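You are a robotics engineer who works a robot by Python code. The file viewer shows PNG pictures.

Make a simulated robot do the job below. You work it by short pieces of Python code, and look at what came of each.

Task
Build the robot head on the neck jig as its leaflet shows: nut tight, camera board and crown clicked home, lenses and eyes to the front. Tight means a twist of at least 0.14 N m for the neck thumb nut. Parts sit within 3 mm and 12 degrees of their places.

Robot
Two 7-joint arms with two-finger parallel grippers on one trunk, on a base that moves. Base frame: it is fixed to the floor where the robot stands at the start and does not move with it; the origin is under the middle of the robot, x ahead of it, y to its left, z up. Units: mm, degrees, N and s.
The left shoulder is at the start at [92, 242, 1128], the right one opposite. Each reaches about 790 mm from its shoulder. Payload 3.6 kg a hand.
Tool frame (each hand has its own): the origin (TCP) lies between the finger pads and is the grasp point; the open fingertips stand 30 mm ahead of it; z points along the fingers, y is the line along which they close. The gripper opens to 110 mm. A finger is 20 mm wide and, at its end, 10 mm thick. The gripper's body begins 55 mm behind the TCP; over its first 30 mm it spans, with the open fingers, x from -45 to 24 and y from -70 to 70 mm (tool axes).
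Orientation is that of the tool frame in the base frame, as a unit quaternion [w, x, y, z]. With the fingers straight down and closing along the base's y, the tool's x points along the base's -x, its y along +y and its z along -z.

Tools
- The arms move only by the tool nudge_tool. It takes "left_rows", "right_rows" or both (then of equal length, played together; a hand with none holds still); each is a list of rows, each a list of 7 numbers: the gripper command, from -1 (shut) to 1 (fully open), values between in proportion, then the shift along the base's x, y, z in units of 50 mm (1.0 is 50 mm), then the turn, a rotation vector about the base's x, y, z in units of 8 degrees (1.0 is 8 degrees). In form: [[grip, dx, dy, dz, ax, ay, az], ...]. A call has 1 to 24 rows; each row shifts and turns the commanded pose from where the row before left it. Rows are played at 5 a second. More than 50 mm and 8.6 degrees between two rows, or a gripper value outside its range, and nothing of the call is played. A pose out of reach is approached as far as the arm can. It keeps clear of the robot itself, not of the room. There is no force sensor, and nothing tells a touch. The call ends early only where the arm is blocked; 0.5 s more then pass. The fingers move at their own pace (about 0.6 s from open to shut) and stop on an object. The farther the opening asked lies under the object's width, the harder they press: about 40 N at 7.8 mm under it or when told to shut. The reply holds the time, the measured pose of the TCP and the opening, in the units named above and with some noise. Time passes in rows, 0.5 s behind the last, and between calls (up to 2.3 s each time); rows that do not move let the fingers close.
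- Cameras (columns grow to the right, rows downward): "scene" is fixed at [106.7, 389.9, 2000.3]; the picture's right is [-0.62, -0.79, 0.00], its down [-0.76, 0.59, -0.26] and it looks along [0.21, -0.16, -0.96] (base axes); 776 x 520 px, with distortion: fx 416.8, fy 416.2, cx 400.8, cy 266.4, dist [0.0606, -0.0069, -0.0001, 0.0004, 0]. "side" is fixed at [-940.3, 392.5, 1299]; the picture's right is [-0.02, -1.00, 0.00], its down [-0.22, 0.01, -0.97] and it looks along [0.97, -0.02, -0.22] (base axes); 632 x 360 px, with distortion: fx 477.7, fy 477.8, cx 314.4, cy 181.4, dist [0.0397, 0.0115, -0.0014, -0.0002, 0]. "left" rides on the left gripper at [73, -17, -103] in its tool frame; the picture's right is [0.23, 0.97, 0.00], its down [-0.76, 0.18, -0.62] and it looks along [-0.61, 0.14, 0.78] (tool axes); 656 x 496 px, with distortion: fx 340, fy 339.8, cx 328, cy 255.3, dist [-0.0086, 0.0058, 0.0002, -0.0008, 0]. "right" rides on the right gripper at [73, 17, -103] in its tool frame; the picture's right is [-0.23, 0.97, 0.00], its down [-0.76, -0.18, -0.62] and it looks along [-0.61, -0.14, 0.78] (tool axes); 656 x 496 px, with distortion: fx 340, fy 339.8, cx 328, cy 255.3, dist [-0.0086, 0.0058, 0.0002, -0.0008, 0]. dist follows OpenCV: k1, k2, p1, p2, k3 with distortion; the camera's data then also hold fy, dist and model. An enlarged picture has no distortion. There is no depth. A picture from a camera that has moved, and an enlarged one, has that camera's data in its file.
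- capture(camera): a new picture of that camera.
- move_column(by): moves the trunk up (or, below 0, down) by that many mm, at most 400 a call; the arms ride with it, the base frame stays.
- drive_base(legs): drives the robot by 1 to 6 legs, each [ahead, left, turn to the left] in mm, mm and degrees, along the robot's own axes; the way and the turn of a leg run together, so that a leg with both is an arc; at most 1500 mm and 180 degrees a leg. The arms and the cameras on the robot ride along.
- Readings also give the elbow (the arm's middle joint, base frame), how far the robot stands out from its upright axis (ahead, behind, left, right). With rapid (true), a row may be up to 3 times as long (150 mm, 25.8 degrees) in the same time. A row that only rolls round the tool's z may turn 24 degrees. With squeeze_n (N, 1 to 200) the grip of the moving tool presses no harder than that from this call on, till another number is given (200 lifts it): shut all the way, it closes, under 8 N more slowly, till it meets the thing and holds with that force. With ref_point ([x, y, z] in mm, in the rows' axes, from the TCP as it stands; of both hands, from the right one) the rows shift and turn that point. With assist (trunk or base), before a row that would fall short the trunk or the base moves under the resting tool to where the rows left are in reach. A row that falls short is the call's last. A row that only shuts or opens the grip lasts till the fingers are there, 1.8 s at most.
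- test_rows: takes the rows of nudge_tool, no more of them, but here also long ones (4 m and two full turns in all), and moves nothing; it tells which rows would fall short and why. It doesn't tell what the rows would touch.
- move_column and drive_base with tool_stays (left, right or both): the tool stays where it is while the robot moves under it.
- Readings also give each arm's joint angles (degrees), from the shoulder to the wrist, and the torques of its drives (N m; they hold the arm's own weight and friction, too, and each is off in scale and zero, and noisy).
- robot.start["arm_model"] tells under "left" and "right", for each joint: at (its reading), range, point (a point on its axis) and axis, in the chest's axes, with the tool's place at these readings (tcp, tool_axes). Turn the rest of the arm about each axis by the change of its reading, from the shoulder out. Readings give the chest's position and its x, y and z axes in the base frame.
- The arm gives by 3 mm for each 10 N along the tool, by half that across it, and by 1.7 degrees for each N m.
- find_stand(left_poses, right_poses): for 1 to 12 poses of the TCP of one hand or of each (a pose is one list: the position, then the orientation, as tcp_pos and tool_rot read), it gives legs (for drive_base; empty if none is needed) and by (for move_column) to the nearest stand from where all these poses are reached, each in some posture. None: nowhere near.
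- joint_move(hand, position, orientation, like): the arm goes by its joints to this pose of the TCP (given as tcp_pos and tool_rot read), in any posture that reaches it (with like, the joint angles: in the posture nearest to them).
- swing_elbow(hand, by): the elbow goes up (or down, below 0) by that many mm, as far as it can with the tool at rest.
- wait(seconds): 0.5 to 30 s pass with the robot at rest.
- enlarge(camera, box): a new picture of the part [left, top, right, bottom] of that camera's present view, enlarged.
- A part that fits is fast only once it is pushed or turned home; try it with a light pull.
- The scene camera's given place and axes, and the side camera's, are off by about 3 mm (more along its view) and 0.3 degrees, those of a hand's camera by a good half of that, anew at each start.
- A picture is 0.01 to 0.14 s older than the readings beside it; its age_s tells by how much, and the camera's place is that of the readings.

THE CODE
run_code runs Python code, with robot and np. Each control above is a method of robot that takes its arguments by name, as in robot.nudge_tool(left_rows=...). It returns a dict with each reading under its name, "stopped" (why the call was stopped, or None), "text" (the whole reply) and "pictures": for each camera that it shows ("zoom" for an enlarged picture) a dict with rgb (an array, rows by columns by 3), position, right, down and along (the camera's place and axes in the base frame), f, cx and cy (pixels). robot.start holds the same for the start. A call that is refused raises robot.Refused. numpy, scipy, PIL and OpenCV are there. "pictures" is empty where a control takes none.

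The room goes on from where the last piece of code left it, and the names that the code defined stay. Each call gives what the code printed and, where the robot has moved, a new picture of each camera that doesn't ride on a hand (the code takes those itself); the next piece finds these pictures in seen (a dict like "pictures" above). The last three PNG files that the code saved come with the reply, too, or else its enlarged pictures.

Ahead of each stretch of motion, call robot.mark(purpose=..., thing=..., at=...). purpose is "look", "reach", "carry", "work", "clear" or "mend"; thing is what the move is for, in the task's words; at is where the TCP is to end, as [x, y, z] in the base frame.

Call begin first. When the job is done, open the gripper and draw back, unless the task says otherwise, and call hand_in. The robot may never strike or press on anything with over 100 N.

Request:
begin()

```text
The code runs in /workdir/runs/start0.
t: 0.0
left_tcp_pos: [387.9, 326.2, 1128.4]
left_tool_rot: [0.0, -0.001, 1.0, 0.0]
left_grip_width: 109.7
left_joint angles: [8.5, 135.1, 17.0, 117.4, 163.9, -94.7, 59.7]
left_joint torques: [6.43, 6.99, 4.55, -4.56, 0.01, -0.16, -0.01]
left_elbow: [130.5, 457.0, 1352.1]
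right_tcp_pos: [412.5, 2.0, 1124.9]
right_tool_rot: [-0.001, 0.0, 1.0, -0.001]
right_grip_width: 109.8
right_joint angles: [133.4, 12.6, -91.6, 96.7, -95.1, 112.0, -132.5]
right_joint torques: [13.39, 1.31, 5.43, -3.43, -0.19, 0.15, 0.03]
right_elbow: [356.5, -280.8, 1293.3]
trunk travel left (down, up): [-245.0, 518.0]
robot x, y, heading: [0.6, 2.2, 0.0]
stands out: [471.0, 302.0, 534.0, 334.0]
chest position: [73.0, 1.3, 1130.8]
chest axes: [[0.9794, 0.0, -0.2017], [0.0, 1.0, -0.0001], [0.2017, 0.0001, 0.9794]]
at 0 s; pictures: scene, side
```

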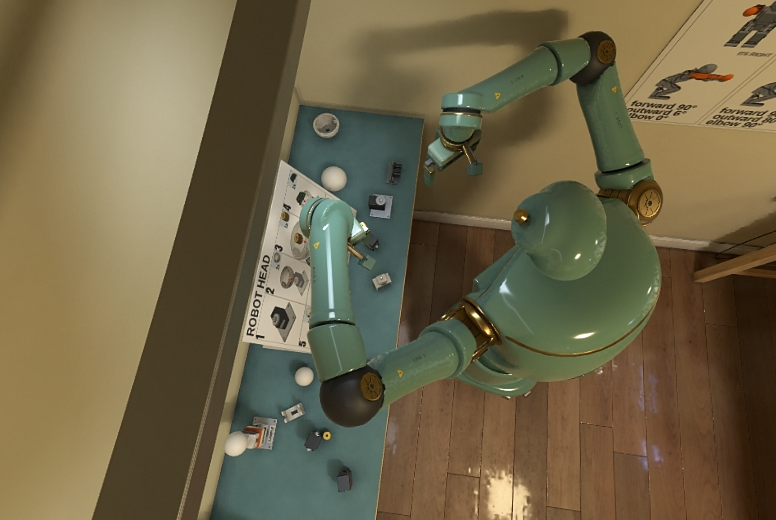

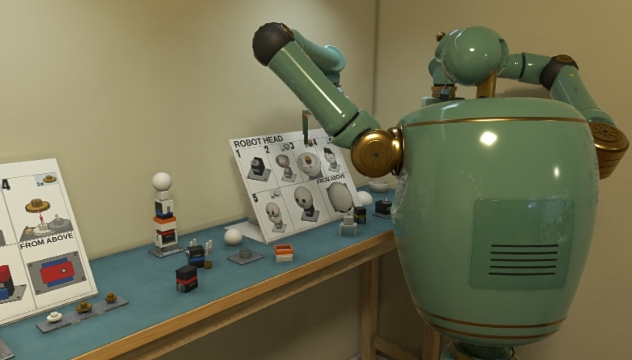

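```python
from PIL import Image
import cv2, json
def save(p,name):
    Image.fromarray(p['rgb']).save(name)
print(robot.start.keys())
print(robot.start['text'] if 'text' in robot.start else '')
print(robot.start['arm_model'])
L=robot.capture(camera='left'); R=robot.capture(camera='right')
print(L['text'])
save(L['pictures']['left'],'l.png'); save(R['pictures']['right'],'r.png')
z=robot.enlarge(camera='side',box=[220,120,380,250]); save(z['pictures']['zoom'],'z.png')
print({k:v for k,v in z['pictures']['zoom'].items() if k!='rgb'})
print({k:v for k,v in L['pictures']['left'].items() if k!='rgb'})
```

```text
dict_keys(['stopped', 'text', 't', 'left_tcp_pos', 'left_tool_rot', 'left_grip_width', 'left_joint angles', 'left_joint torques', 'left_elbow', 'right_tcp_pos', 'right_tool_rot', 'right_grip_width', 'right_joint angles', 'right_joint torques', 'right_elbow', 'trunk travel left (down, up)', 'robot x, y, heading', 'stands out', 'chest position', 'chest axes', 'pictures', 'arm_model'])
t: 0.0
left_tcp_pos: [387.9, 326.2, 1128.4]
left_tool_rot: [0.0, -0.001, 1.0, 0.0]
left_grip_width: 109.7
left_joint angles: [8.5, 135.1, 17.0, 117.4, 163.9, -94.7, 59.7]
left_joint torques: [6.43, 6.99, 4.55, -4.56, 0.01, -0.16, -0.01]
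left_elbow: [130.5, 457.0, 1352.1]
right_tcp_pos: [412.5, 2.0, 1124.9]
right_tool_rot: [-0.001, 0.0, 1.0, -0.001]
right_grip_width: 109.8
right_joint angles: [133.4, 12.6, -91.6, 96.7, -95.1, 112.0, -132.5]
right_joint torques: [13.39, 1.31, 5.43, -3.43, -0.19, 0.15, 0.03]
right_elbow: [356.5, -280.8, 1293.3]
trunk travel left (down, up): [-245.0, 518.0]
robot x, y, heading: [0.6, 2.2, 0.0]
stands out: [471.0, 302.0, 534.0, 334.0]
chest position: [73.0, 1.3, 1130.8]
chest axes: [[0.9794, 0.0, -0.2017], [0.0, 1.0, -0.0001], [0.2017, 0.0001, 0.9794]]
{'left': {'at': [8.53, 135.11, 17.0, 117.37, 163.86, -94.72, 59.75], 'range': [[-66.0, 170.0], [-23.0, 147.0], [-147.0, 147.0], [2.0, 144.0], [-164.0, 164.0], [-164.0, 164.0], [-172.0, 172.0]], 'point': [[19.4, 173.5, 0.2], [19.4, 241.5, 0.2], [9.5, 307.6, 65.8], [13.1, 455.7, 228.9], [102.0, 424.3, 250.4], [270.6, 324.7, 247.5], [281.8, 324.8, 193.6]], 'axis': [[0.0, -1.0, -0.0001], [0.9889, 0.0, 0.1488], [0.1055, -0.7056, -0.7007], [0.3895, 0.6776, -0.6238], [-0.861, 0.5084, 0.0146], [-0.8334, -0.4373, 0.3381], [-0.2026, -0.0005, 0.9793]], 'slides': [False, False, False, False, False, False, False], 'tcp': [309.1, 324.8, 61.4], 'tool_axes': [[-0.9793, -0.001, -0.2026], [-0.0011, 1.0, 0.0003], [0.2026, 0.0005, -0.9793]]}, 'right': {'at': [133.4, 12.65, -91.63, 96.66, -95.11, 112.02, -132.53], 'range': [[-66.0, 170.0], [-23.0, 147.0], [-147.0, 147.0], [2.0, 144.0], [-164.0, 164.0], [-164.0, 164.0], [-172.0, 172.0]], 'point': [[19.4, -173.8, 0.1], [19.4, -241.9, 0.1], [85.7, -262.4, 62.9], [245.7, -281.8, 213.2], [275.5, -193.2, 237.8], [294.2, 1.5, 247.8], [305.2, 1.5, 194.0]], 'axis': [[0.0, -1.0, -0.0001], [0.6875, 0.0001, -0.7262], [0.7086, -0.2191, 0.6708], [-0.6827, 0.0276, 0.7302], [0.0951, 0.9942, 0.0512], [-0.5247, 0.5851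, -0.6183], [0.2012, 0.0001, -0.9796]], 'slides': [False, False, False, False, False, False, False], 'tcp': [332.4, 1.5, 61.7], 'tool_axes': [[-0.9796, -0.0004, -0.2012], [-0.0004, 1.0, 0.0001], [0.2012, 0.0001, -0.9796]]}}
taken
{'position': array([-940.3,  392.5, 1299. ]), 'right': array([-0.0244, -0.9997,  0.    ]), 'down': array([-0.2235,  0.0055, -0.9747]), 'along': array([ 0.9744, -0.0238, -0.2236]), 'f': 1314.8, 'cx': 355.5, 'cy': 168.8, 'age_s': 0.037}
{'position': array([ 316.5,  307.7, 1233.4]), 'right': array([-0.2268,  0.9739,  0.0019]), 'down': array([0.7612, 0.176 , 0.6242]), 'along': array([ 0.6076,  0.1431, -0.7813]), 'f': 340.0, 'cx': 328.0, 'cy': 255.3, 'fy': 339.8, 'dist': array([-0.0086,  0.0058,  0.0002, -0.0008,  0.    ]), 'model': 'radial', 'age_s': 0.017}
at 0 s; pictures: l.png, r.png, z.png
```

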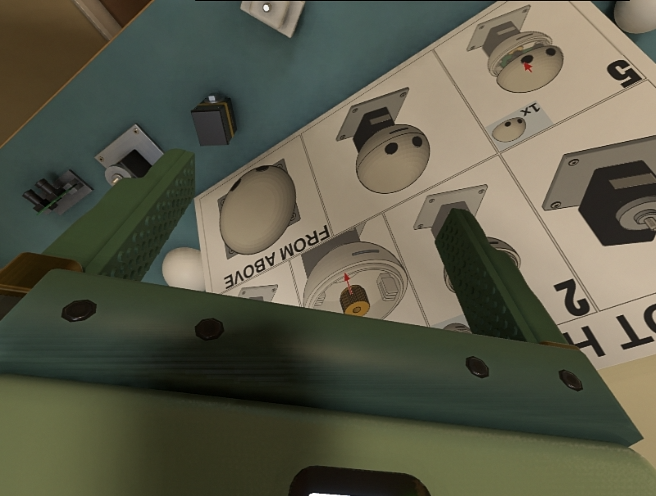

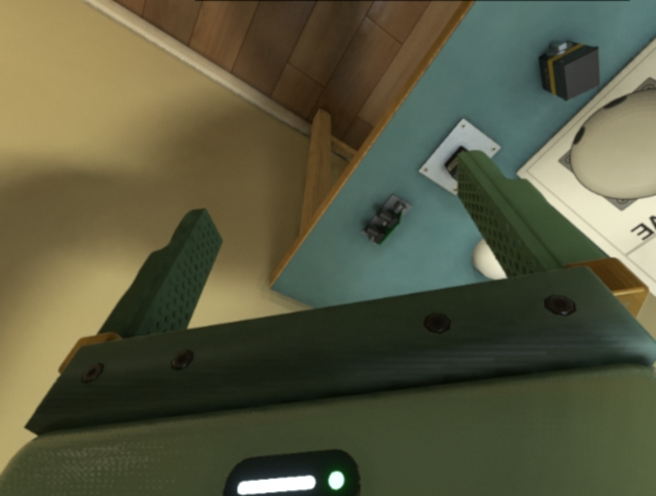

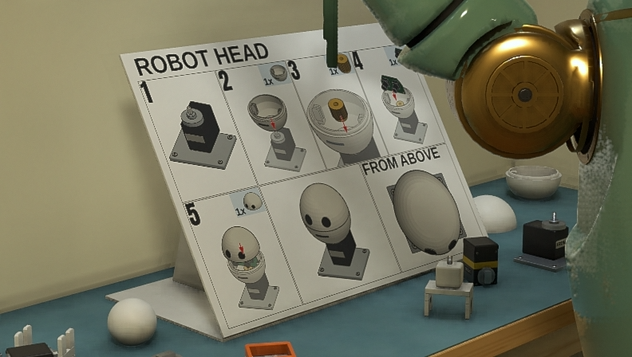

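```python
def zoom(cam,box,name):
    z=robot.enlarge(camera=cam,box=box)['pictures']['zoom']; save(z,name); return z
zoom('side',[235,138,295,188],'a.png')
zoom('side',[283,128,343,188],'b.png')
zoom('side',[245,178,345,242],'c.png')
```

```text
at 0 s; pictures: a.png, b.png, c.png
```

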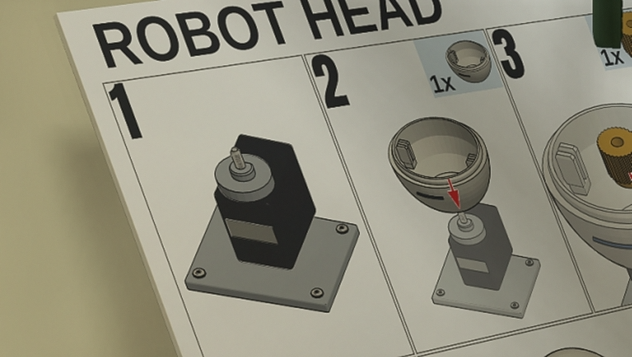

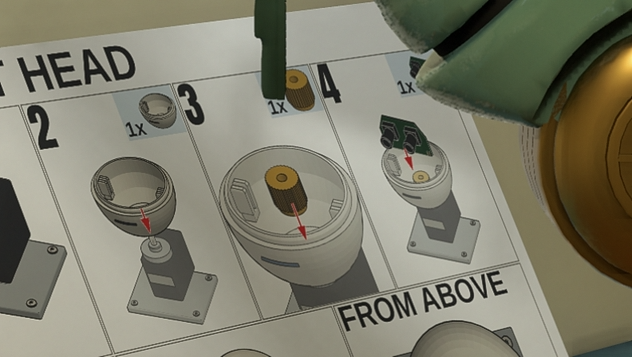

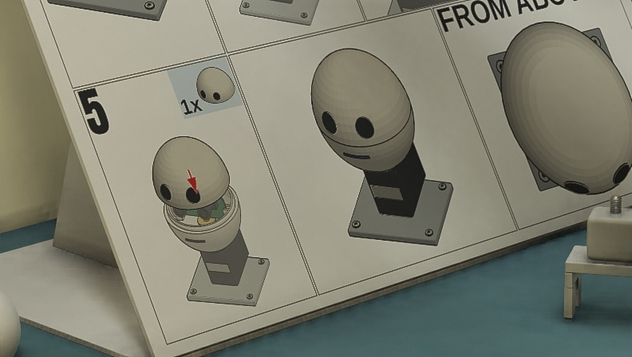

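```python
zs1=zoom('scene',[290,100,420,200],'a.png')
zs2=zoom('scene',[340,150,420,230],'b.png')
zs3=zoom('scene',[340,215,420,300],'c.png')
```

```text
at 0 s; pictures: a.png, b.png, c.png
```

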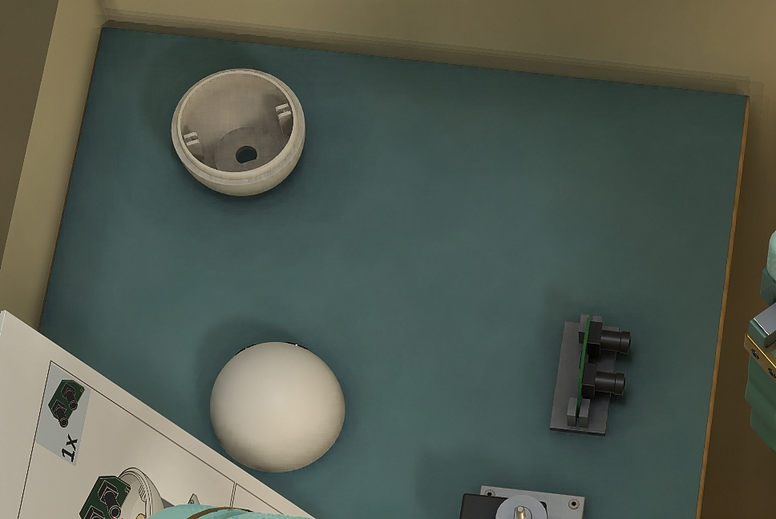

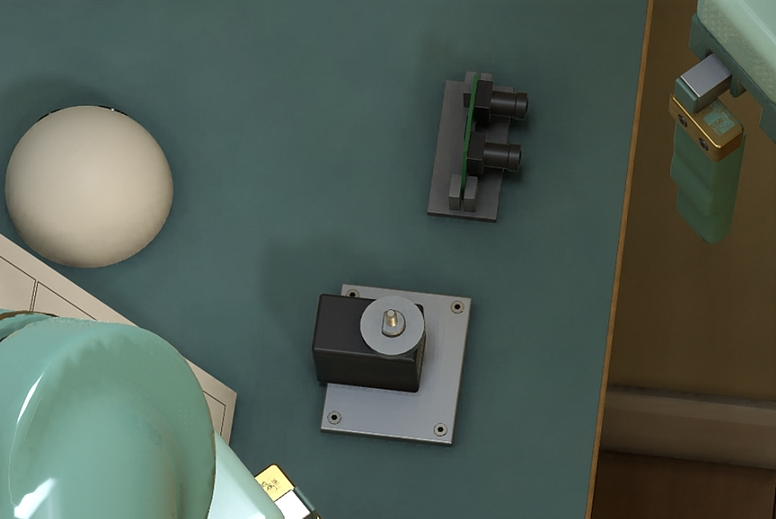

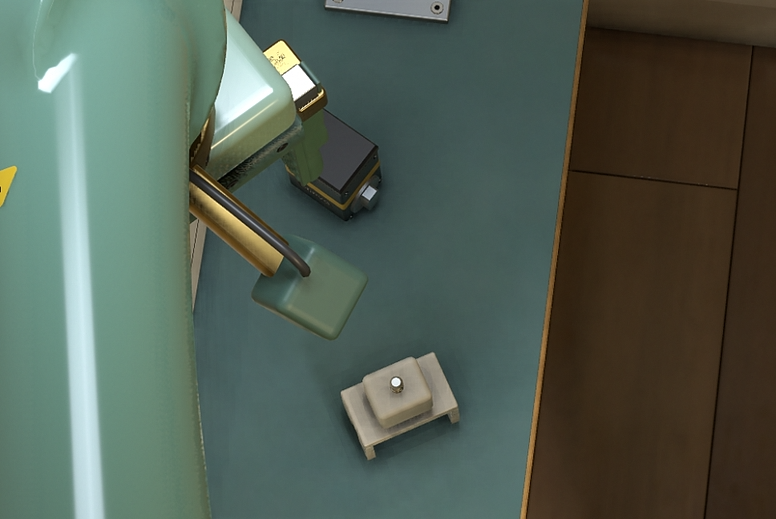

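```python
zoom('scene',[210,340,390,520],'a.png')
zoom('side',[330,165,410,245],'b.png')
zoom('side',[130,160,330,300],'c.png')
```

```text
at 0 s; pictures: a.png, b.png, c.png
```

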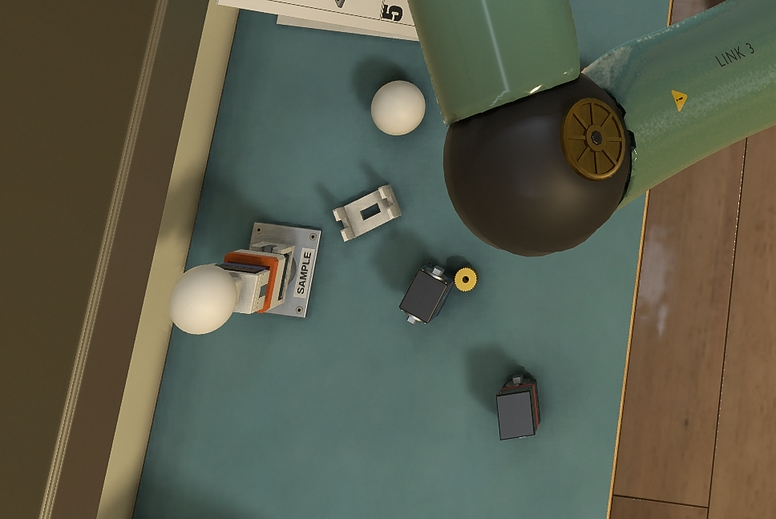

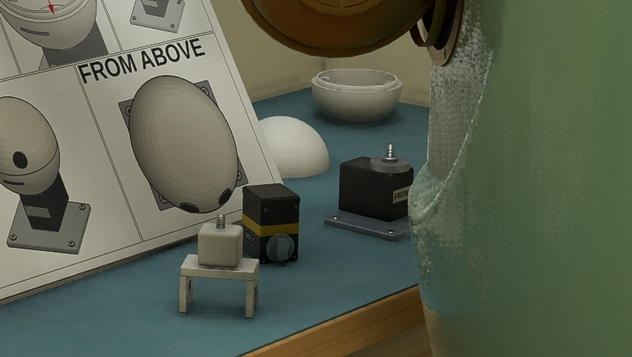

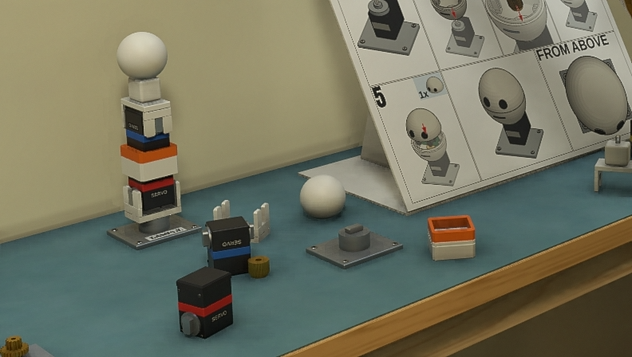

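```python
zoom('left',[0,90,260,290],'a.png')
zoom('left',[270,170,490,335],'b.png')
zoom('right',[340,90,560,290],'c.png')
```

```text
at 0 s; pictures: a.png, b.png, c.png
```

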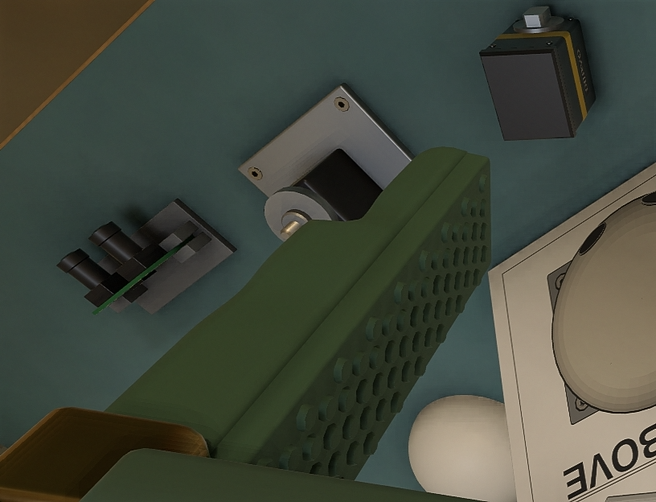

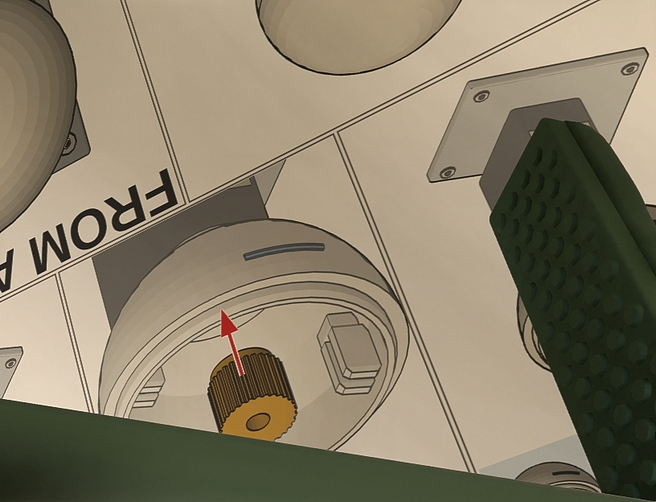

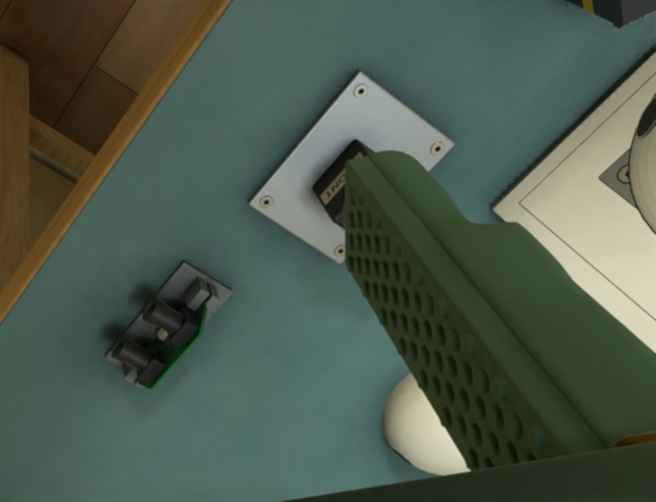

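```python
from scipy.spatial.transform import Rotation as Rot
np.set_printoptions(precision=1,suppress=True)
def ray(p,u,v):
    fx=p['f']; fy=p.get('fy',fx)
    if p.get('dist') is not None:
        K=np.array([[fx,0,p['cx']],[0,fy,p['cy']],[0,0,1.]])
        x,y=cv2.undistortPoints(np.array([[[u,v]]],float),K,np.array(p['dist'],float))[0,0]
    else:
        x=(u-p['cx'])/fx; y=(v-p['cy'])/fy
    d=x*np.array(p['right'])+y*np.array(p['down'])+np.array(p['along'])
    return np.array(p['position'],float), d/np.linalg.norm(d)
def onz(p,u,v,z):
    o,d=ray(p,u,v); return o+d*(z-o[2])/d[2]
def proj(p,X):
    X=np.atleast_2d(np.array(X,float))-p['position']
    c=np.stack([X@p['right'],X@p['down'],X@p['along']],1)
    x=c[:,0]/c[:,2]; y=c[:,1]/c[:,2]
    if p.get('dist') is not None:
        k1,k2,p1,p2,k3=p['dist']; r2=x*x+y*y
        s=1+k1*r2+k2*r2*r2+k3*r2**3
        x,y=x*s+2*p1*x*y+p2*(r2+2*x*x), y*s+p1*(r2+2*y*y)+2*p2*x*y
    return np.stack([p['f']*x+p['cx'],p.get('fy',p['f'])*y+p['cy']],1)
def tri(obs):
    A=np.zeros((3,3));b=np.zeros(3);rs=[]
    for p,u,v in obs:
        o,d=ray(p,u,v); M=np.eye(3)-np.outer(d,d); A+=M;b+=M@o; rs.append((o,M))
    X=np.linalg.solve(A,b)
    return X,[round(float(np.linalg.norm(M@(X-o))),1) for o,M in rs]
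S0=robot.start['pictures']['scene']; D0=robot.start['pictures']['side']
L0=L['pictures']['left']; R0=R['pictures']['right']
zj_s=zoom('scene',[360,185,402,227],'a.png')
zj_d=zoom('side',[362,178,402,224],'b.png')
zn=zoom('side',[185,245,225,275],'c.png')
```

```text
at 0 s; pictures: a.png, b.png, c.png
```

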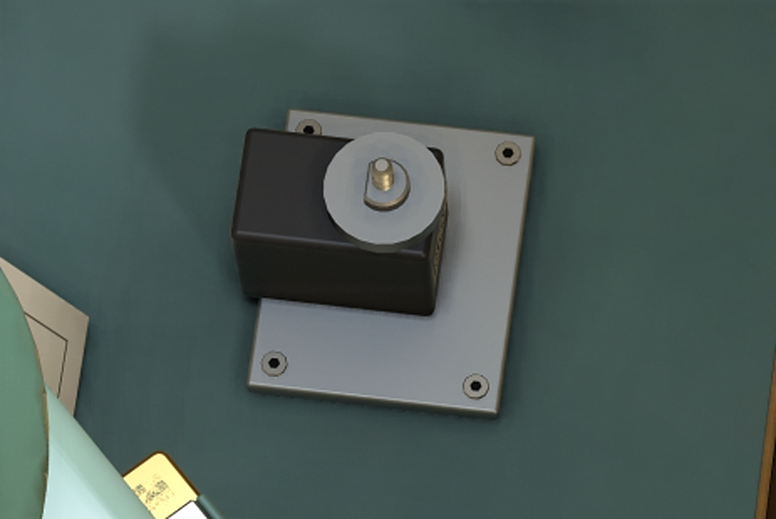

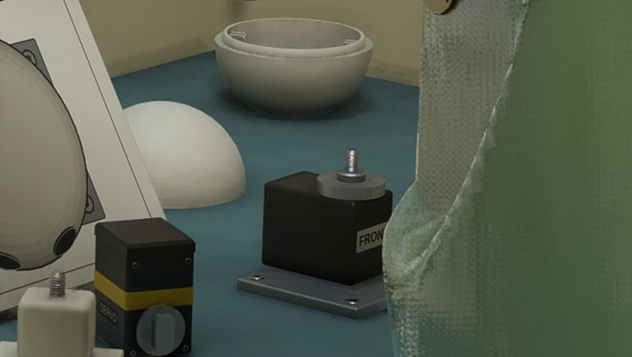

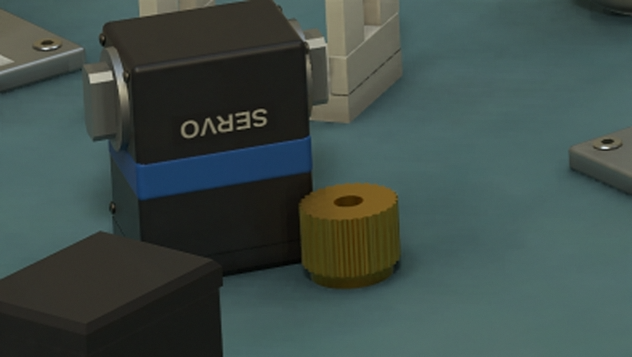

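```python
print('stud top',tri([(zj_s,381,164),(zj_d,352,150)]))
print('screw near-left(back)',tri([(zj_s,274,362),(zj_d,257,277)]))
print('screw front',tri([(zj_s,476,385),(zj_d,352,300)]))
print('nut short', tri([(S0,326.5,436),(zn,348,201)]))
zoom('scene',[240,150,360,270],'a.png')
zoom('scene',[290,200,410,360],'b.png')
zoom('side',[0,270,160,360],'c.png')
```

```text
stud top (array([534.7, 126.8, 906.6]), [1.8, 1.8])
screw near-left(back) (array([530.4, 165.3, 853.6]), [1.8, 1.8])
screw front (array([496. , 131.4, 854. ]), [1.5, 1.5])
nut short (array([116.4, 618.2, 864.7]), [1.7, 1.7])
at 0 s; pictures: a.png, b.png, c.png
```

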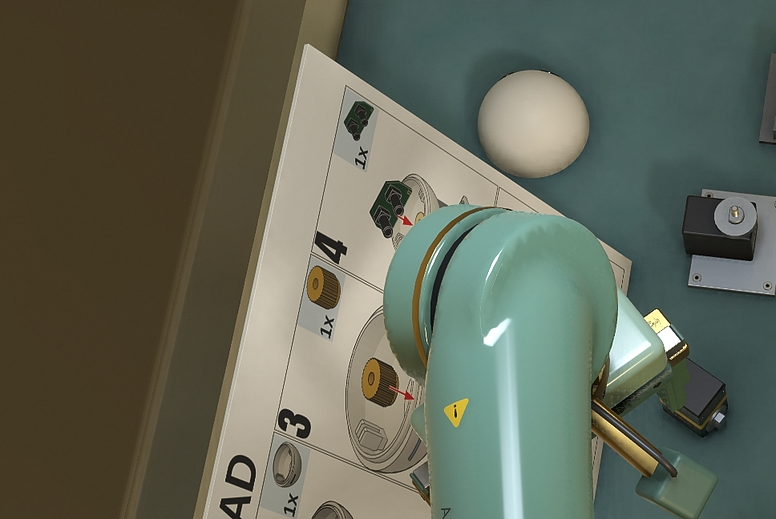

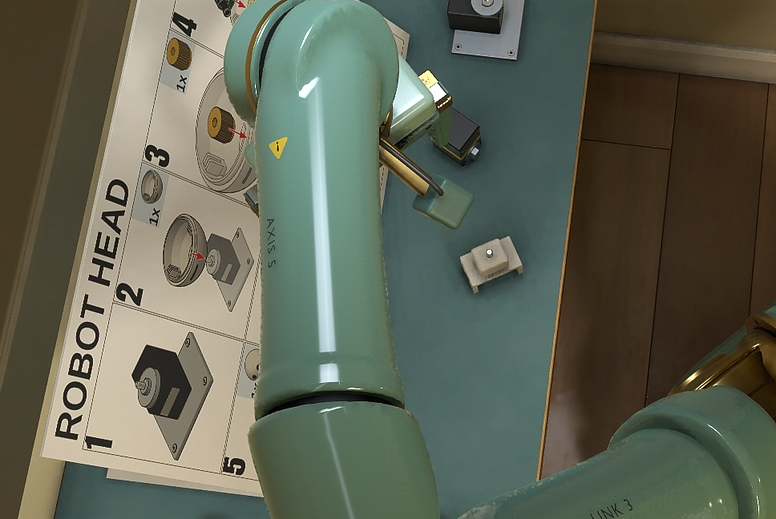

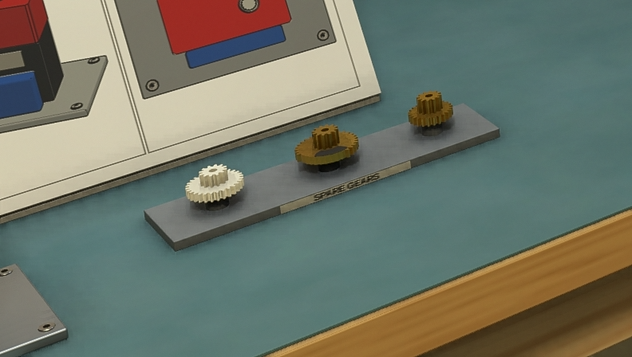

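```python
zl_d=zoom('side',[220,120,380,250],'t.png')
zl_s=zoom('scene',[230,150,370,360],'a.png')
zl_l=zoom('left',[200,0,656,380],'b.png')
zn_s=zoom('scene',[300,418,350,455],'c.png')
```

```text
at 0 s; pictures: a.png, b.png, c.png
```

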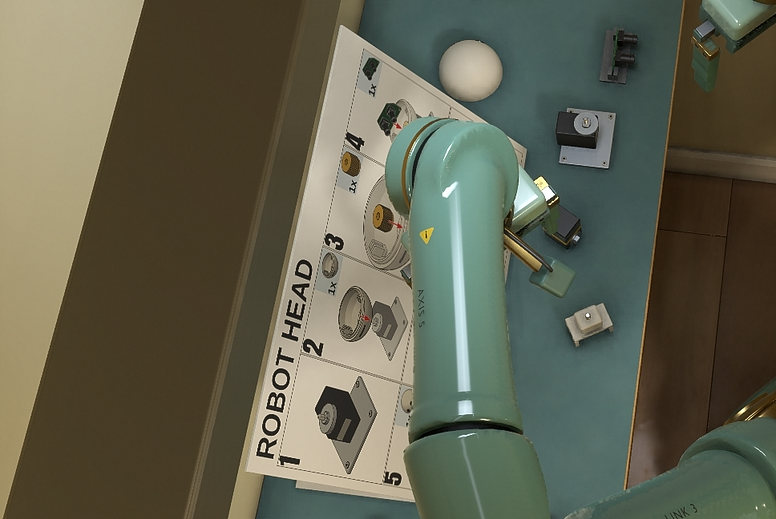

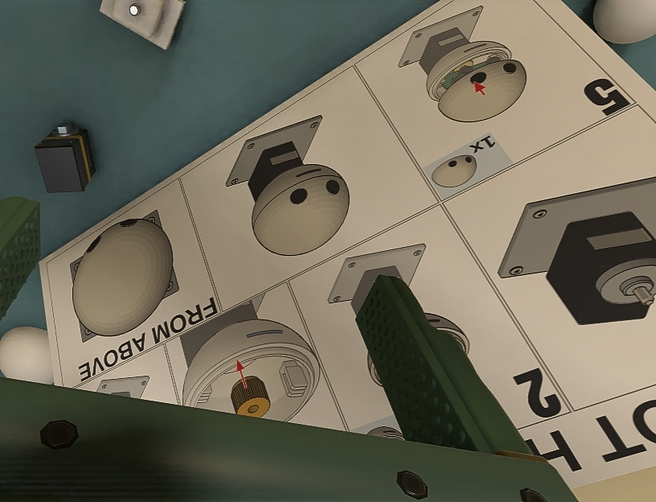

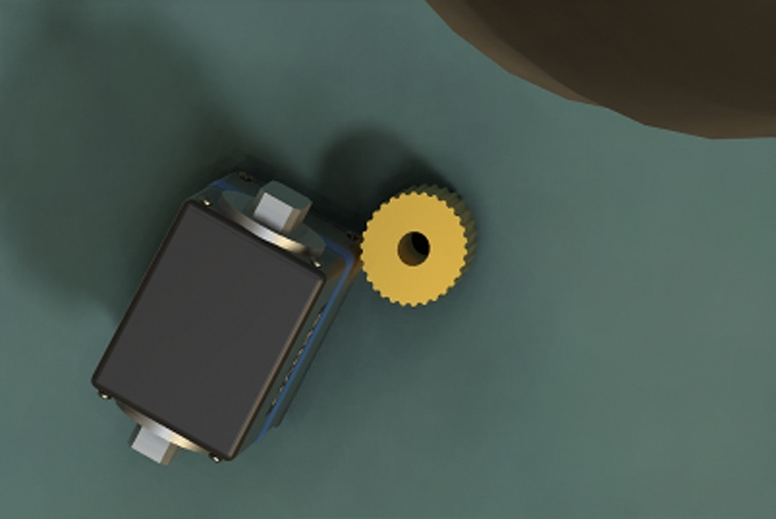

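```python
TL,e=tri([(zl_s,247,471),(zl_d,120,55)]);print(TL,e)
BR,e=tri([(zl_s,526,151),(zl_l,39,262)]);print(BR,e)
TR=onz(zl_s,341,26,TL[2]);print(TR)
BL=onz(zl_d,222,338,BR[2]);print(BL, TL+BR-TR)
ex=(TR-TL);W=np.linalg.norm(ex);ex/=W; ey=BR-TR; H=np.linalg.norm(ey); ey/=H; print(W,H,ex@ey)
def rect(p,x0,x1,y0,y1,s):
    xs,ys=np.meshgrid(np.arange(x0,x1,1/s),np.arange(y0,y1,1/s))
    P=TL+xs[...,None]*ex+ys[...,None]*ey
    uv=proj(p,P.reshape(-1,3)).reshape(xs.shape+(2,)).astype(np.float32)
    return cv2.remap(p['rgb'],uv[...,0],uv[...,1],cv2.INTER_CUBIC)
za=zoom('side',[283,128,343,188],'t.png'); zb=zoom('scene',[265,165,325,270],'t.png'); zc=zoom('left',[270,170,490,335],'t.png')
Image.fromarray(rect(za,W*.45,W,0,H*.6,4)).save('a.png')
Image.fromarray(rect(zb,W*.45,W,0,H*.6,4)).save('b.png')
Image.fromarray(rect(zc,W*.45,W,0,H*.6,4)).save('c.png')
```

```text
[ 372.1  597.8 1116.2] [1.8, 1.8]
[566.9 192.9 846.4] [3.6, 3.6]
[ 672.   304.  1116.2]
[289.1 494.2 846.4] [267.  486.7 846.4]
419.8384095924439 310.1643971461832 0.008895445593104399
at 0 s; pictures: a.png, b.png, c.png
```

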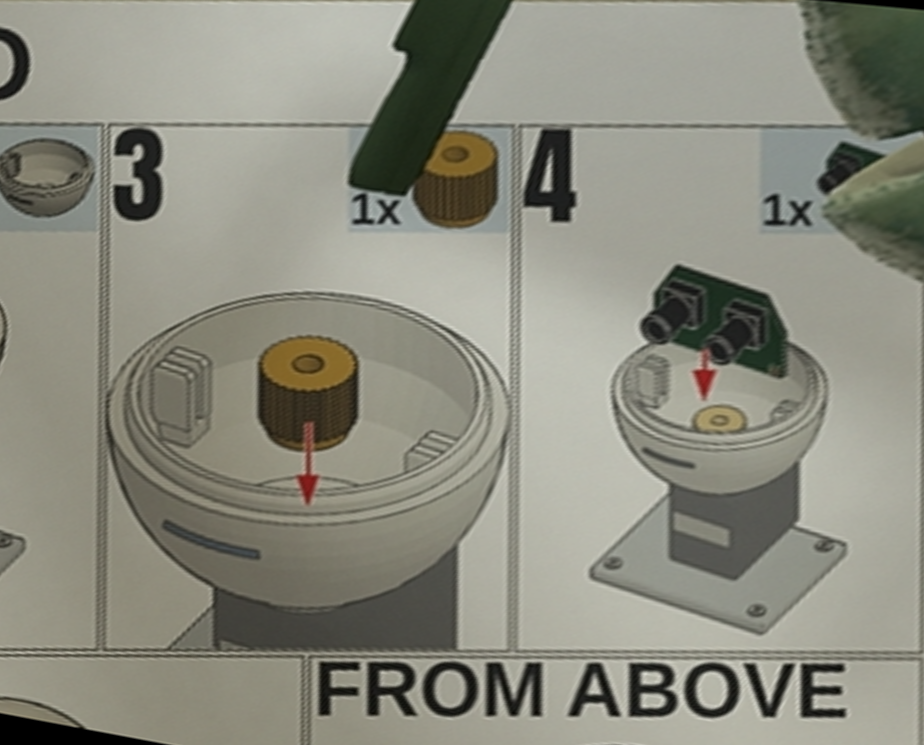

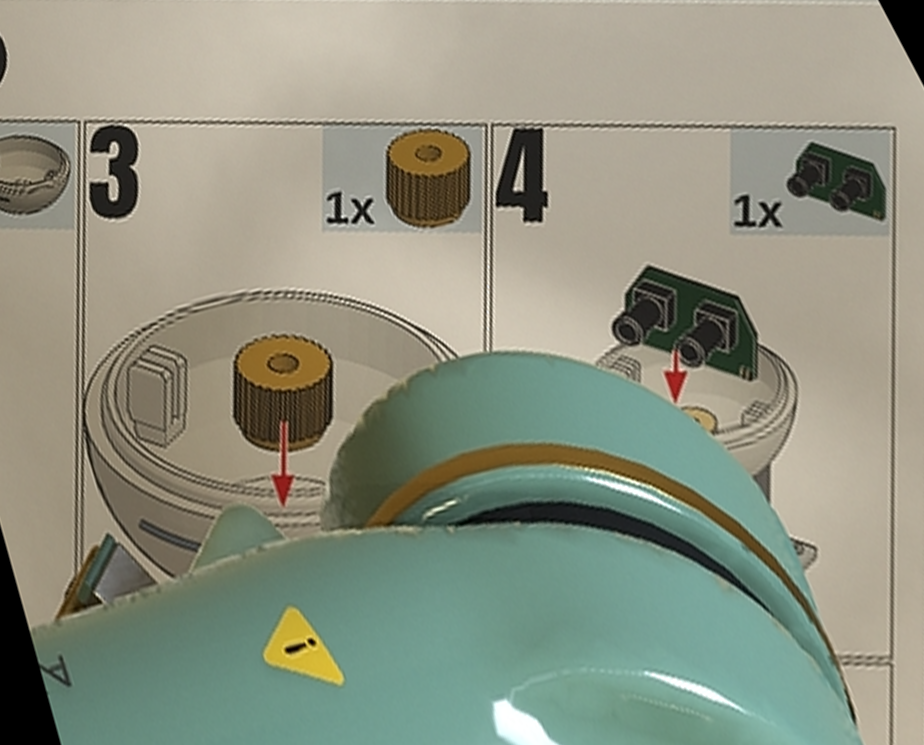

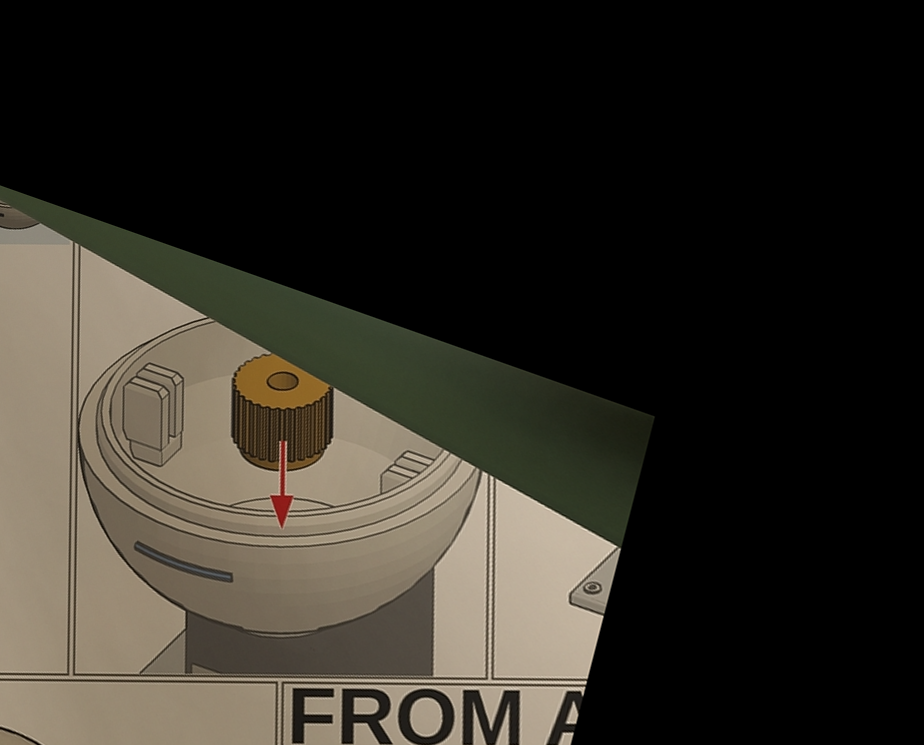

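```python
zb_s=zoom('scene',[306,108,346,143],'a.png')
zb_d=zoom('side',[366,176,392,196],'b.png')
zc_s=zoom('scene',[314,160,354,196],'c.png')
```

```text
at 0 s; pictures: a.png, b.png, c.png
```

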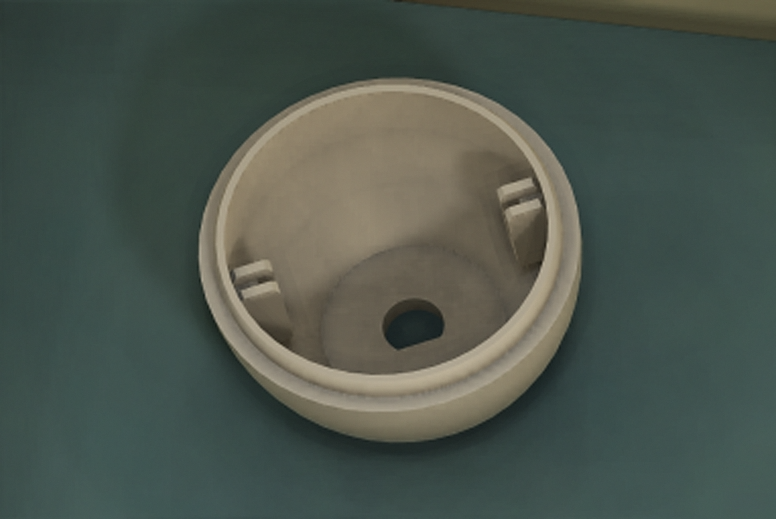

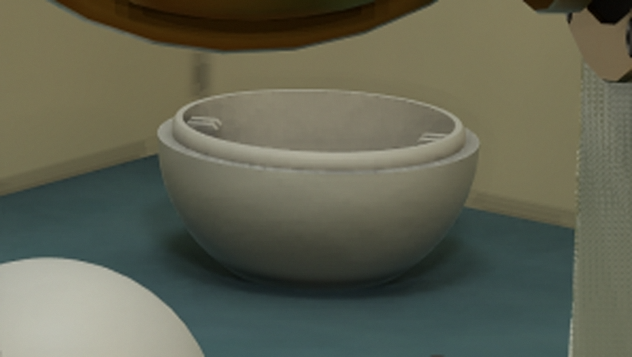

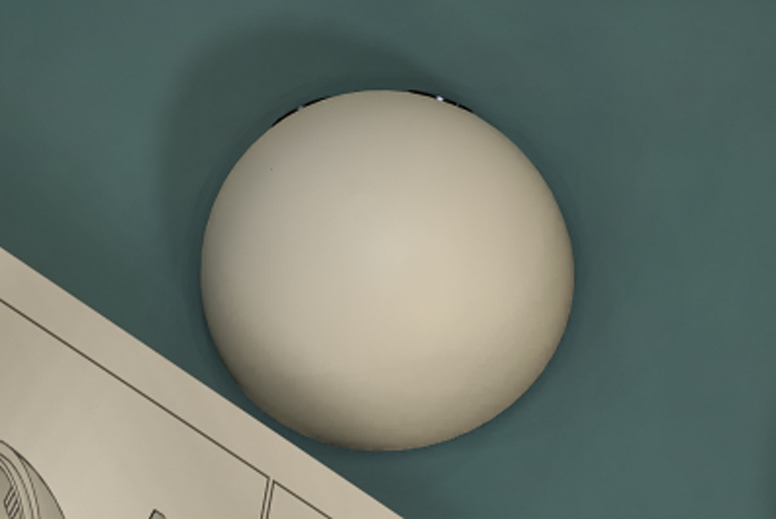

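```python
zp_s=zoom('scene',[378,156,412,188],'a.png')
zp_l=zoom('left',[10,160,110,225],'b.png')
zp_r=zoom('right',[352,185,420,252],'c.png')
```

```text
at 0 s; pictures: a.png, b.png, c.png
```

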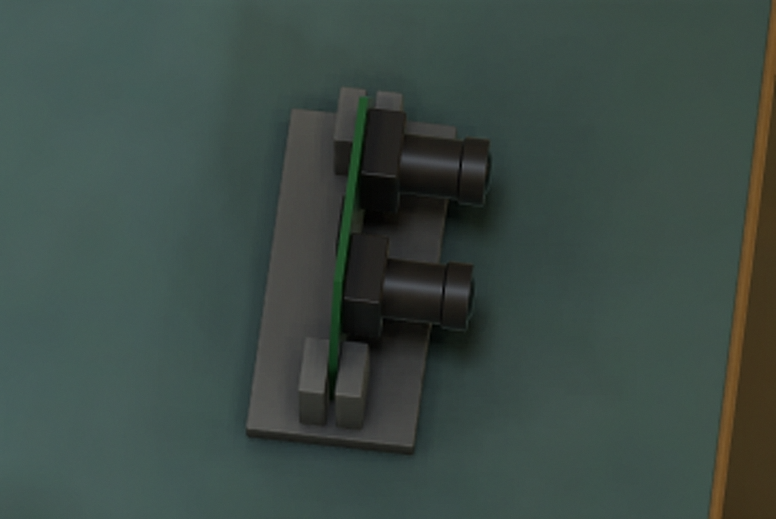

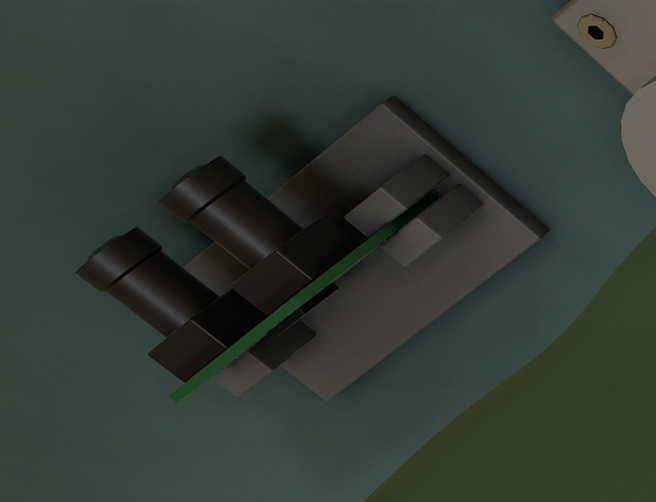

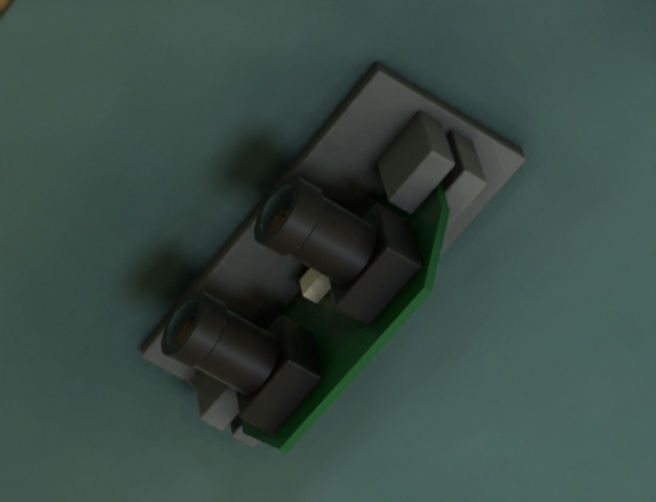

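```python
from scipy.optimize import least_squares
def circ_fit(obs,x0,fixz=None,fixr=None):
    # obs: list of (pic,[(u,v)...]); horizontal circle; residual in px
    t=np.linspace(0,2*np.pi,1440)
    def res(q):
        z=q[2] if fixz is None else fixz; r=q[3] if fixr is None else fixr
        P=np.stack([q[0]+r*np.cos(t),q[1]+r*np.sin(t),np.full_like(t,z)],1)
        out=[]
        for p,pts in obs:
            uv=proj(p,P); sc=np.linalg.norm(P[0]-p['position'])/p['f']
            c=uv.mean(0)
            for a in pts:
                a=np.array(a,float);d=np.linalg.norm(uv-a,axis=1);i=d.argmin()
                tg=uv[(i+1)%len(t)]-uv[i-1]; n=np.array([tg[1],-tg[0]]); n/=np.linalg.norm(n)
                out.append((a-uv[i])@n*sc)
        return np.array(out)
    s=least_squares(res,x0,diff_step=1e-5)
    return s.x,np.abs(s.fun).max()
c0,e=tri([(zb_s,387,232),(zb_d,319,121)]);print(c0,e)
print('lip',circ_fit([(zb_s,[(217,245),(556,225),(390,85),(385,381),(260,137),(510,128)])],[*c0,35],fixz=c0[2]))
print('shoulder',circ_fit([(zb_s,[(199,255),(582,245),(390,78),(390,411)])],[*c0,35],fixz=c0[2]-5))
print('slots',tri([(zb_s,258,277),(zb_d,205,120)]),tri([(zb_s,519,195),(zb_d,435,136)]))
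a=onz(zb_s,258,277,c0[2]-5);b=onz(zb_s,519,195,c0[2]-5);print(a,b,np.degrees(np.arctan2(*(b-a)[[1,0]])))
a=onz(zb_s,399,350,850);b=onz(zb_s,440,337,850);print('flat',a,b,onz(zb_s,413,327,850))
print('bottom',onz(zb_d,318,293,847))
print('crown',[onz(zc_s,*q,850) for q in [(201,272),(574,272),(388,451)]], 'eyes',onz(zc_s,300,108,870),onz(zc_s,441,98,870))
print('board base',tri([(zp_s,247,430),(zp_l,549,232),(zp_r,524,155)]),tri([(zp_s,414,446),(zp_l,388,97),(zp_r,377,63)]))
print('board top',tri([(zp_s,363,98),(zp_l,174,398),(zp_r,283,449)]),tri([(zp_s,337,280),(zp_r,428,291)]))
for q in [(301,105),(424,118),(377,519),(402,320)]: print('bench',onz(S0,*q,847))
for q in [(274,362),(476,385),(508,152),(308,130)]: print('screws',onz(zj_s,*q,853))
print('flat on stud',onz(zj_s,366,167,891),onz(zj_s,364,198,891))
```

```text
[838.5 103.1 885.3] [2.5, 2.5]
lip (array([838.7, 105.8, 884.7,  34.4]), np.float64(0.26327196807704417))
shoulder (array([839.3, 105.3, 885.3,  38.9]), np.float64(0.13506297313042898))
slots (array([847.2, 129.5, 883.8]), [2.4, 2.4]) (array([830.3,  76.3, 883.3]), [2.6, 2.6])
[849.5 131.1 880.3] [832.3  78.1 880.3] -107.97829553500704
flat [837.3 110.9 850. ] [834.5 102.4 850. ] [839.9 105.4 850. ]
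bottom [821.4 102.4 847. ]
crown [array([717.5, 218.1, 850. ]), array([669.5, 156.6, 850. ]), array([660.2, 211. , 850. ])] eyes [724.8 183.4 870. ] [708.7 159.  870. ]
board base (array([579.6,  71.9, 852.4]), [5.5, 3.3, 3.1]) (array([556.2,  49.5, 853.8]), [6.0, 3.3, 3.5])
board top (array([605.5,  22.8, 888.1]), [5.4, 3.5, 3.4]) (array([584.2,  50.1, 881.1]), [3.6, 3.6])
bench [965.6 119.3 847. ]
bench [ 690.7 -159.3  847. ]
bench [-110.2  632.7  847. ]
bench [230.4 289.  847. ]
screws [530.7 167.  853. ]
screws [496.4 132.6 853. ]
screws [539.4  89.9 853. ]
screws [573.7 124.4 853. ]
flat on stud [542.4 128.2 891. ] [536.5 133.3 891. ]
at 0 s; pictures: none, as the robot has not moved
```

```python
def Rdown(psi):
    # fingers down, tool x (camera side) pointing to heading psi (deg)
    a=np.radians(psi); x=np.array([np.cos(a),np.sin(a),0]); z=np.array([0,0,-1.]); y=np.cross(z,x)
    return np.stack([x,y,z],1)
def q_of(Rm):
    q=Rot.from_matrix(Rm).as_quat(); return [float(q[3]),float(q[0]),float(q[1]),float(q[2])]
def R_of(q): return Rot.from_quat([q[1],q[2],q[3],q[0]]).as_matrix()
def pose(p,psi): return [float(x) for x in p]+q_of(Rdown(psi))
r=robot.find_stand(left_poses=[pose((116,618,885),225),pose((535,128,935),180)],right_poses=[pose((839,105,900),225),pose((535,128,950),110),pose((595,35,900),225),pose((693,187,880),270)])
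print(r)
r=robot.test_rows(right_rows=[[1,2,1,-3,0,0,0]]); print(r)
for q in [(92,385),(190,198),(325,278),(232,462)]: print('servo top',onz(zn_s,*q,895))
print(tri([(zn_s,325,278),(zn,305,45)]),tri([(zn_s,232,462),(zn,132,70)]),tri([(zn_s,413,247),(zn,348,201)]))
zoom('scene',[415,120,500,195],'a.png')
zoom('side',[285,95,335,150],'b.png')
zoom('scene',[420,180,700,420],'c.png')
```

```text
{'stopped': None, 'text': 'legs: [[225.0, 0.0, 0.0], [0.0, 0.0, 30.0]]\nby: 0.0', 'legs': [[225.0, 0.0, 0.0], [0.0, 0.0, 30.0]], 'by': 0.0, 'pictures': {}}
{'stopped': None, 'text': 'every row is in reach', 'every row is in reach': '', 'pictures': {}}
servo top [132.4 668.9 895. ]
servo top [146.8 638.3 895. ]
servo top [121.8 627.4 895. ]
servo top [107.5 656.9 895. ]
(array([122. , 625.9, 895.2]), [1.4, 1.4]) (array([107.6, 655.8, 895.8]), [0.9, 0.9]) (array([116.9, 617.6, 864.5]), [1.0, 1.0])
at 0 s; pictures: scene, side, a.png, b.png, c.png
```

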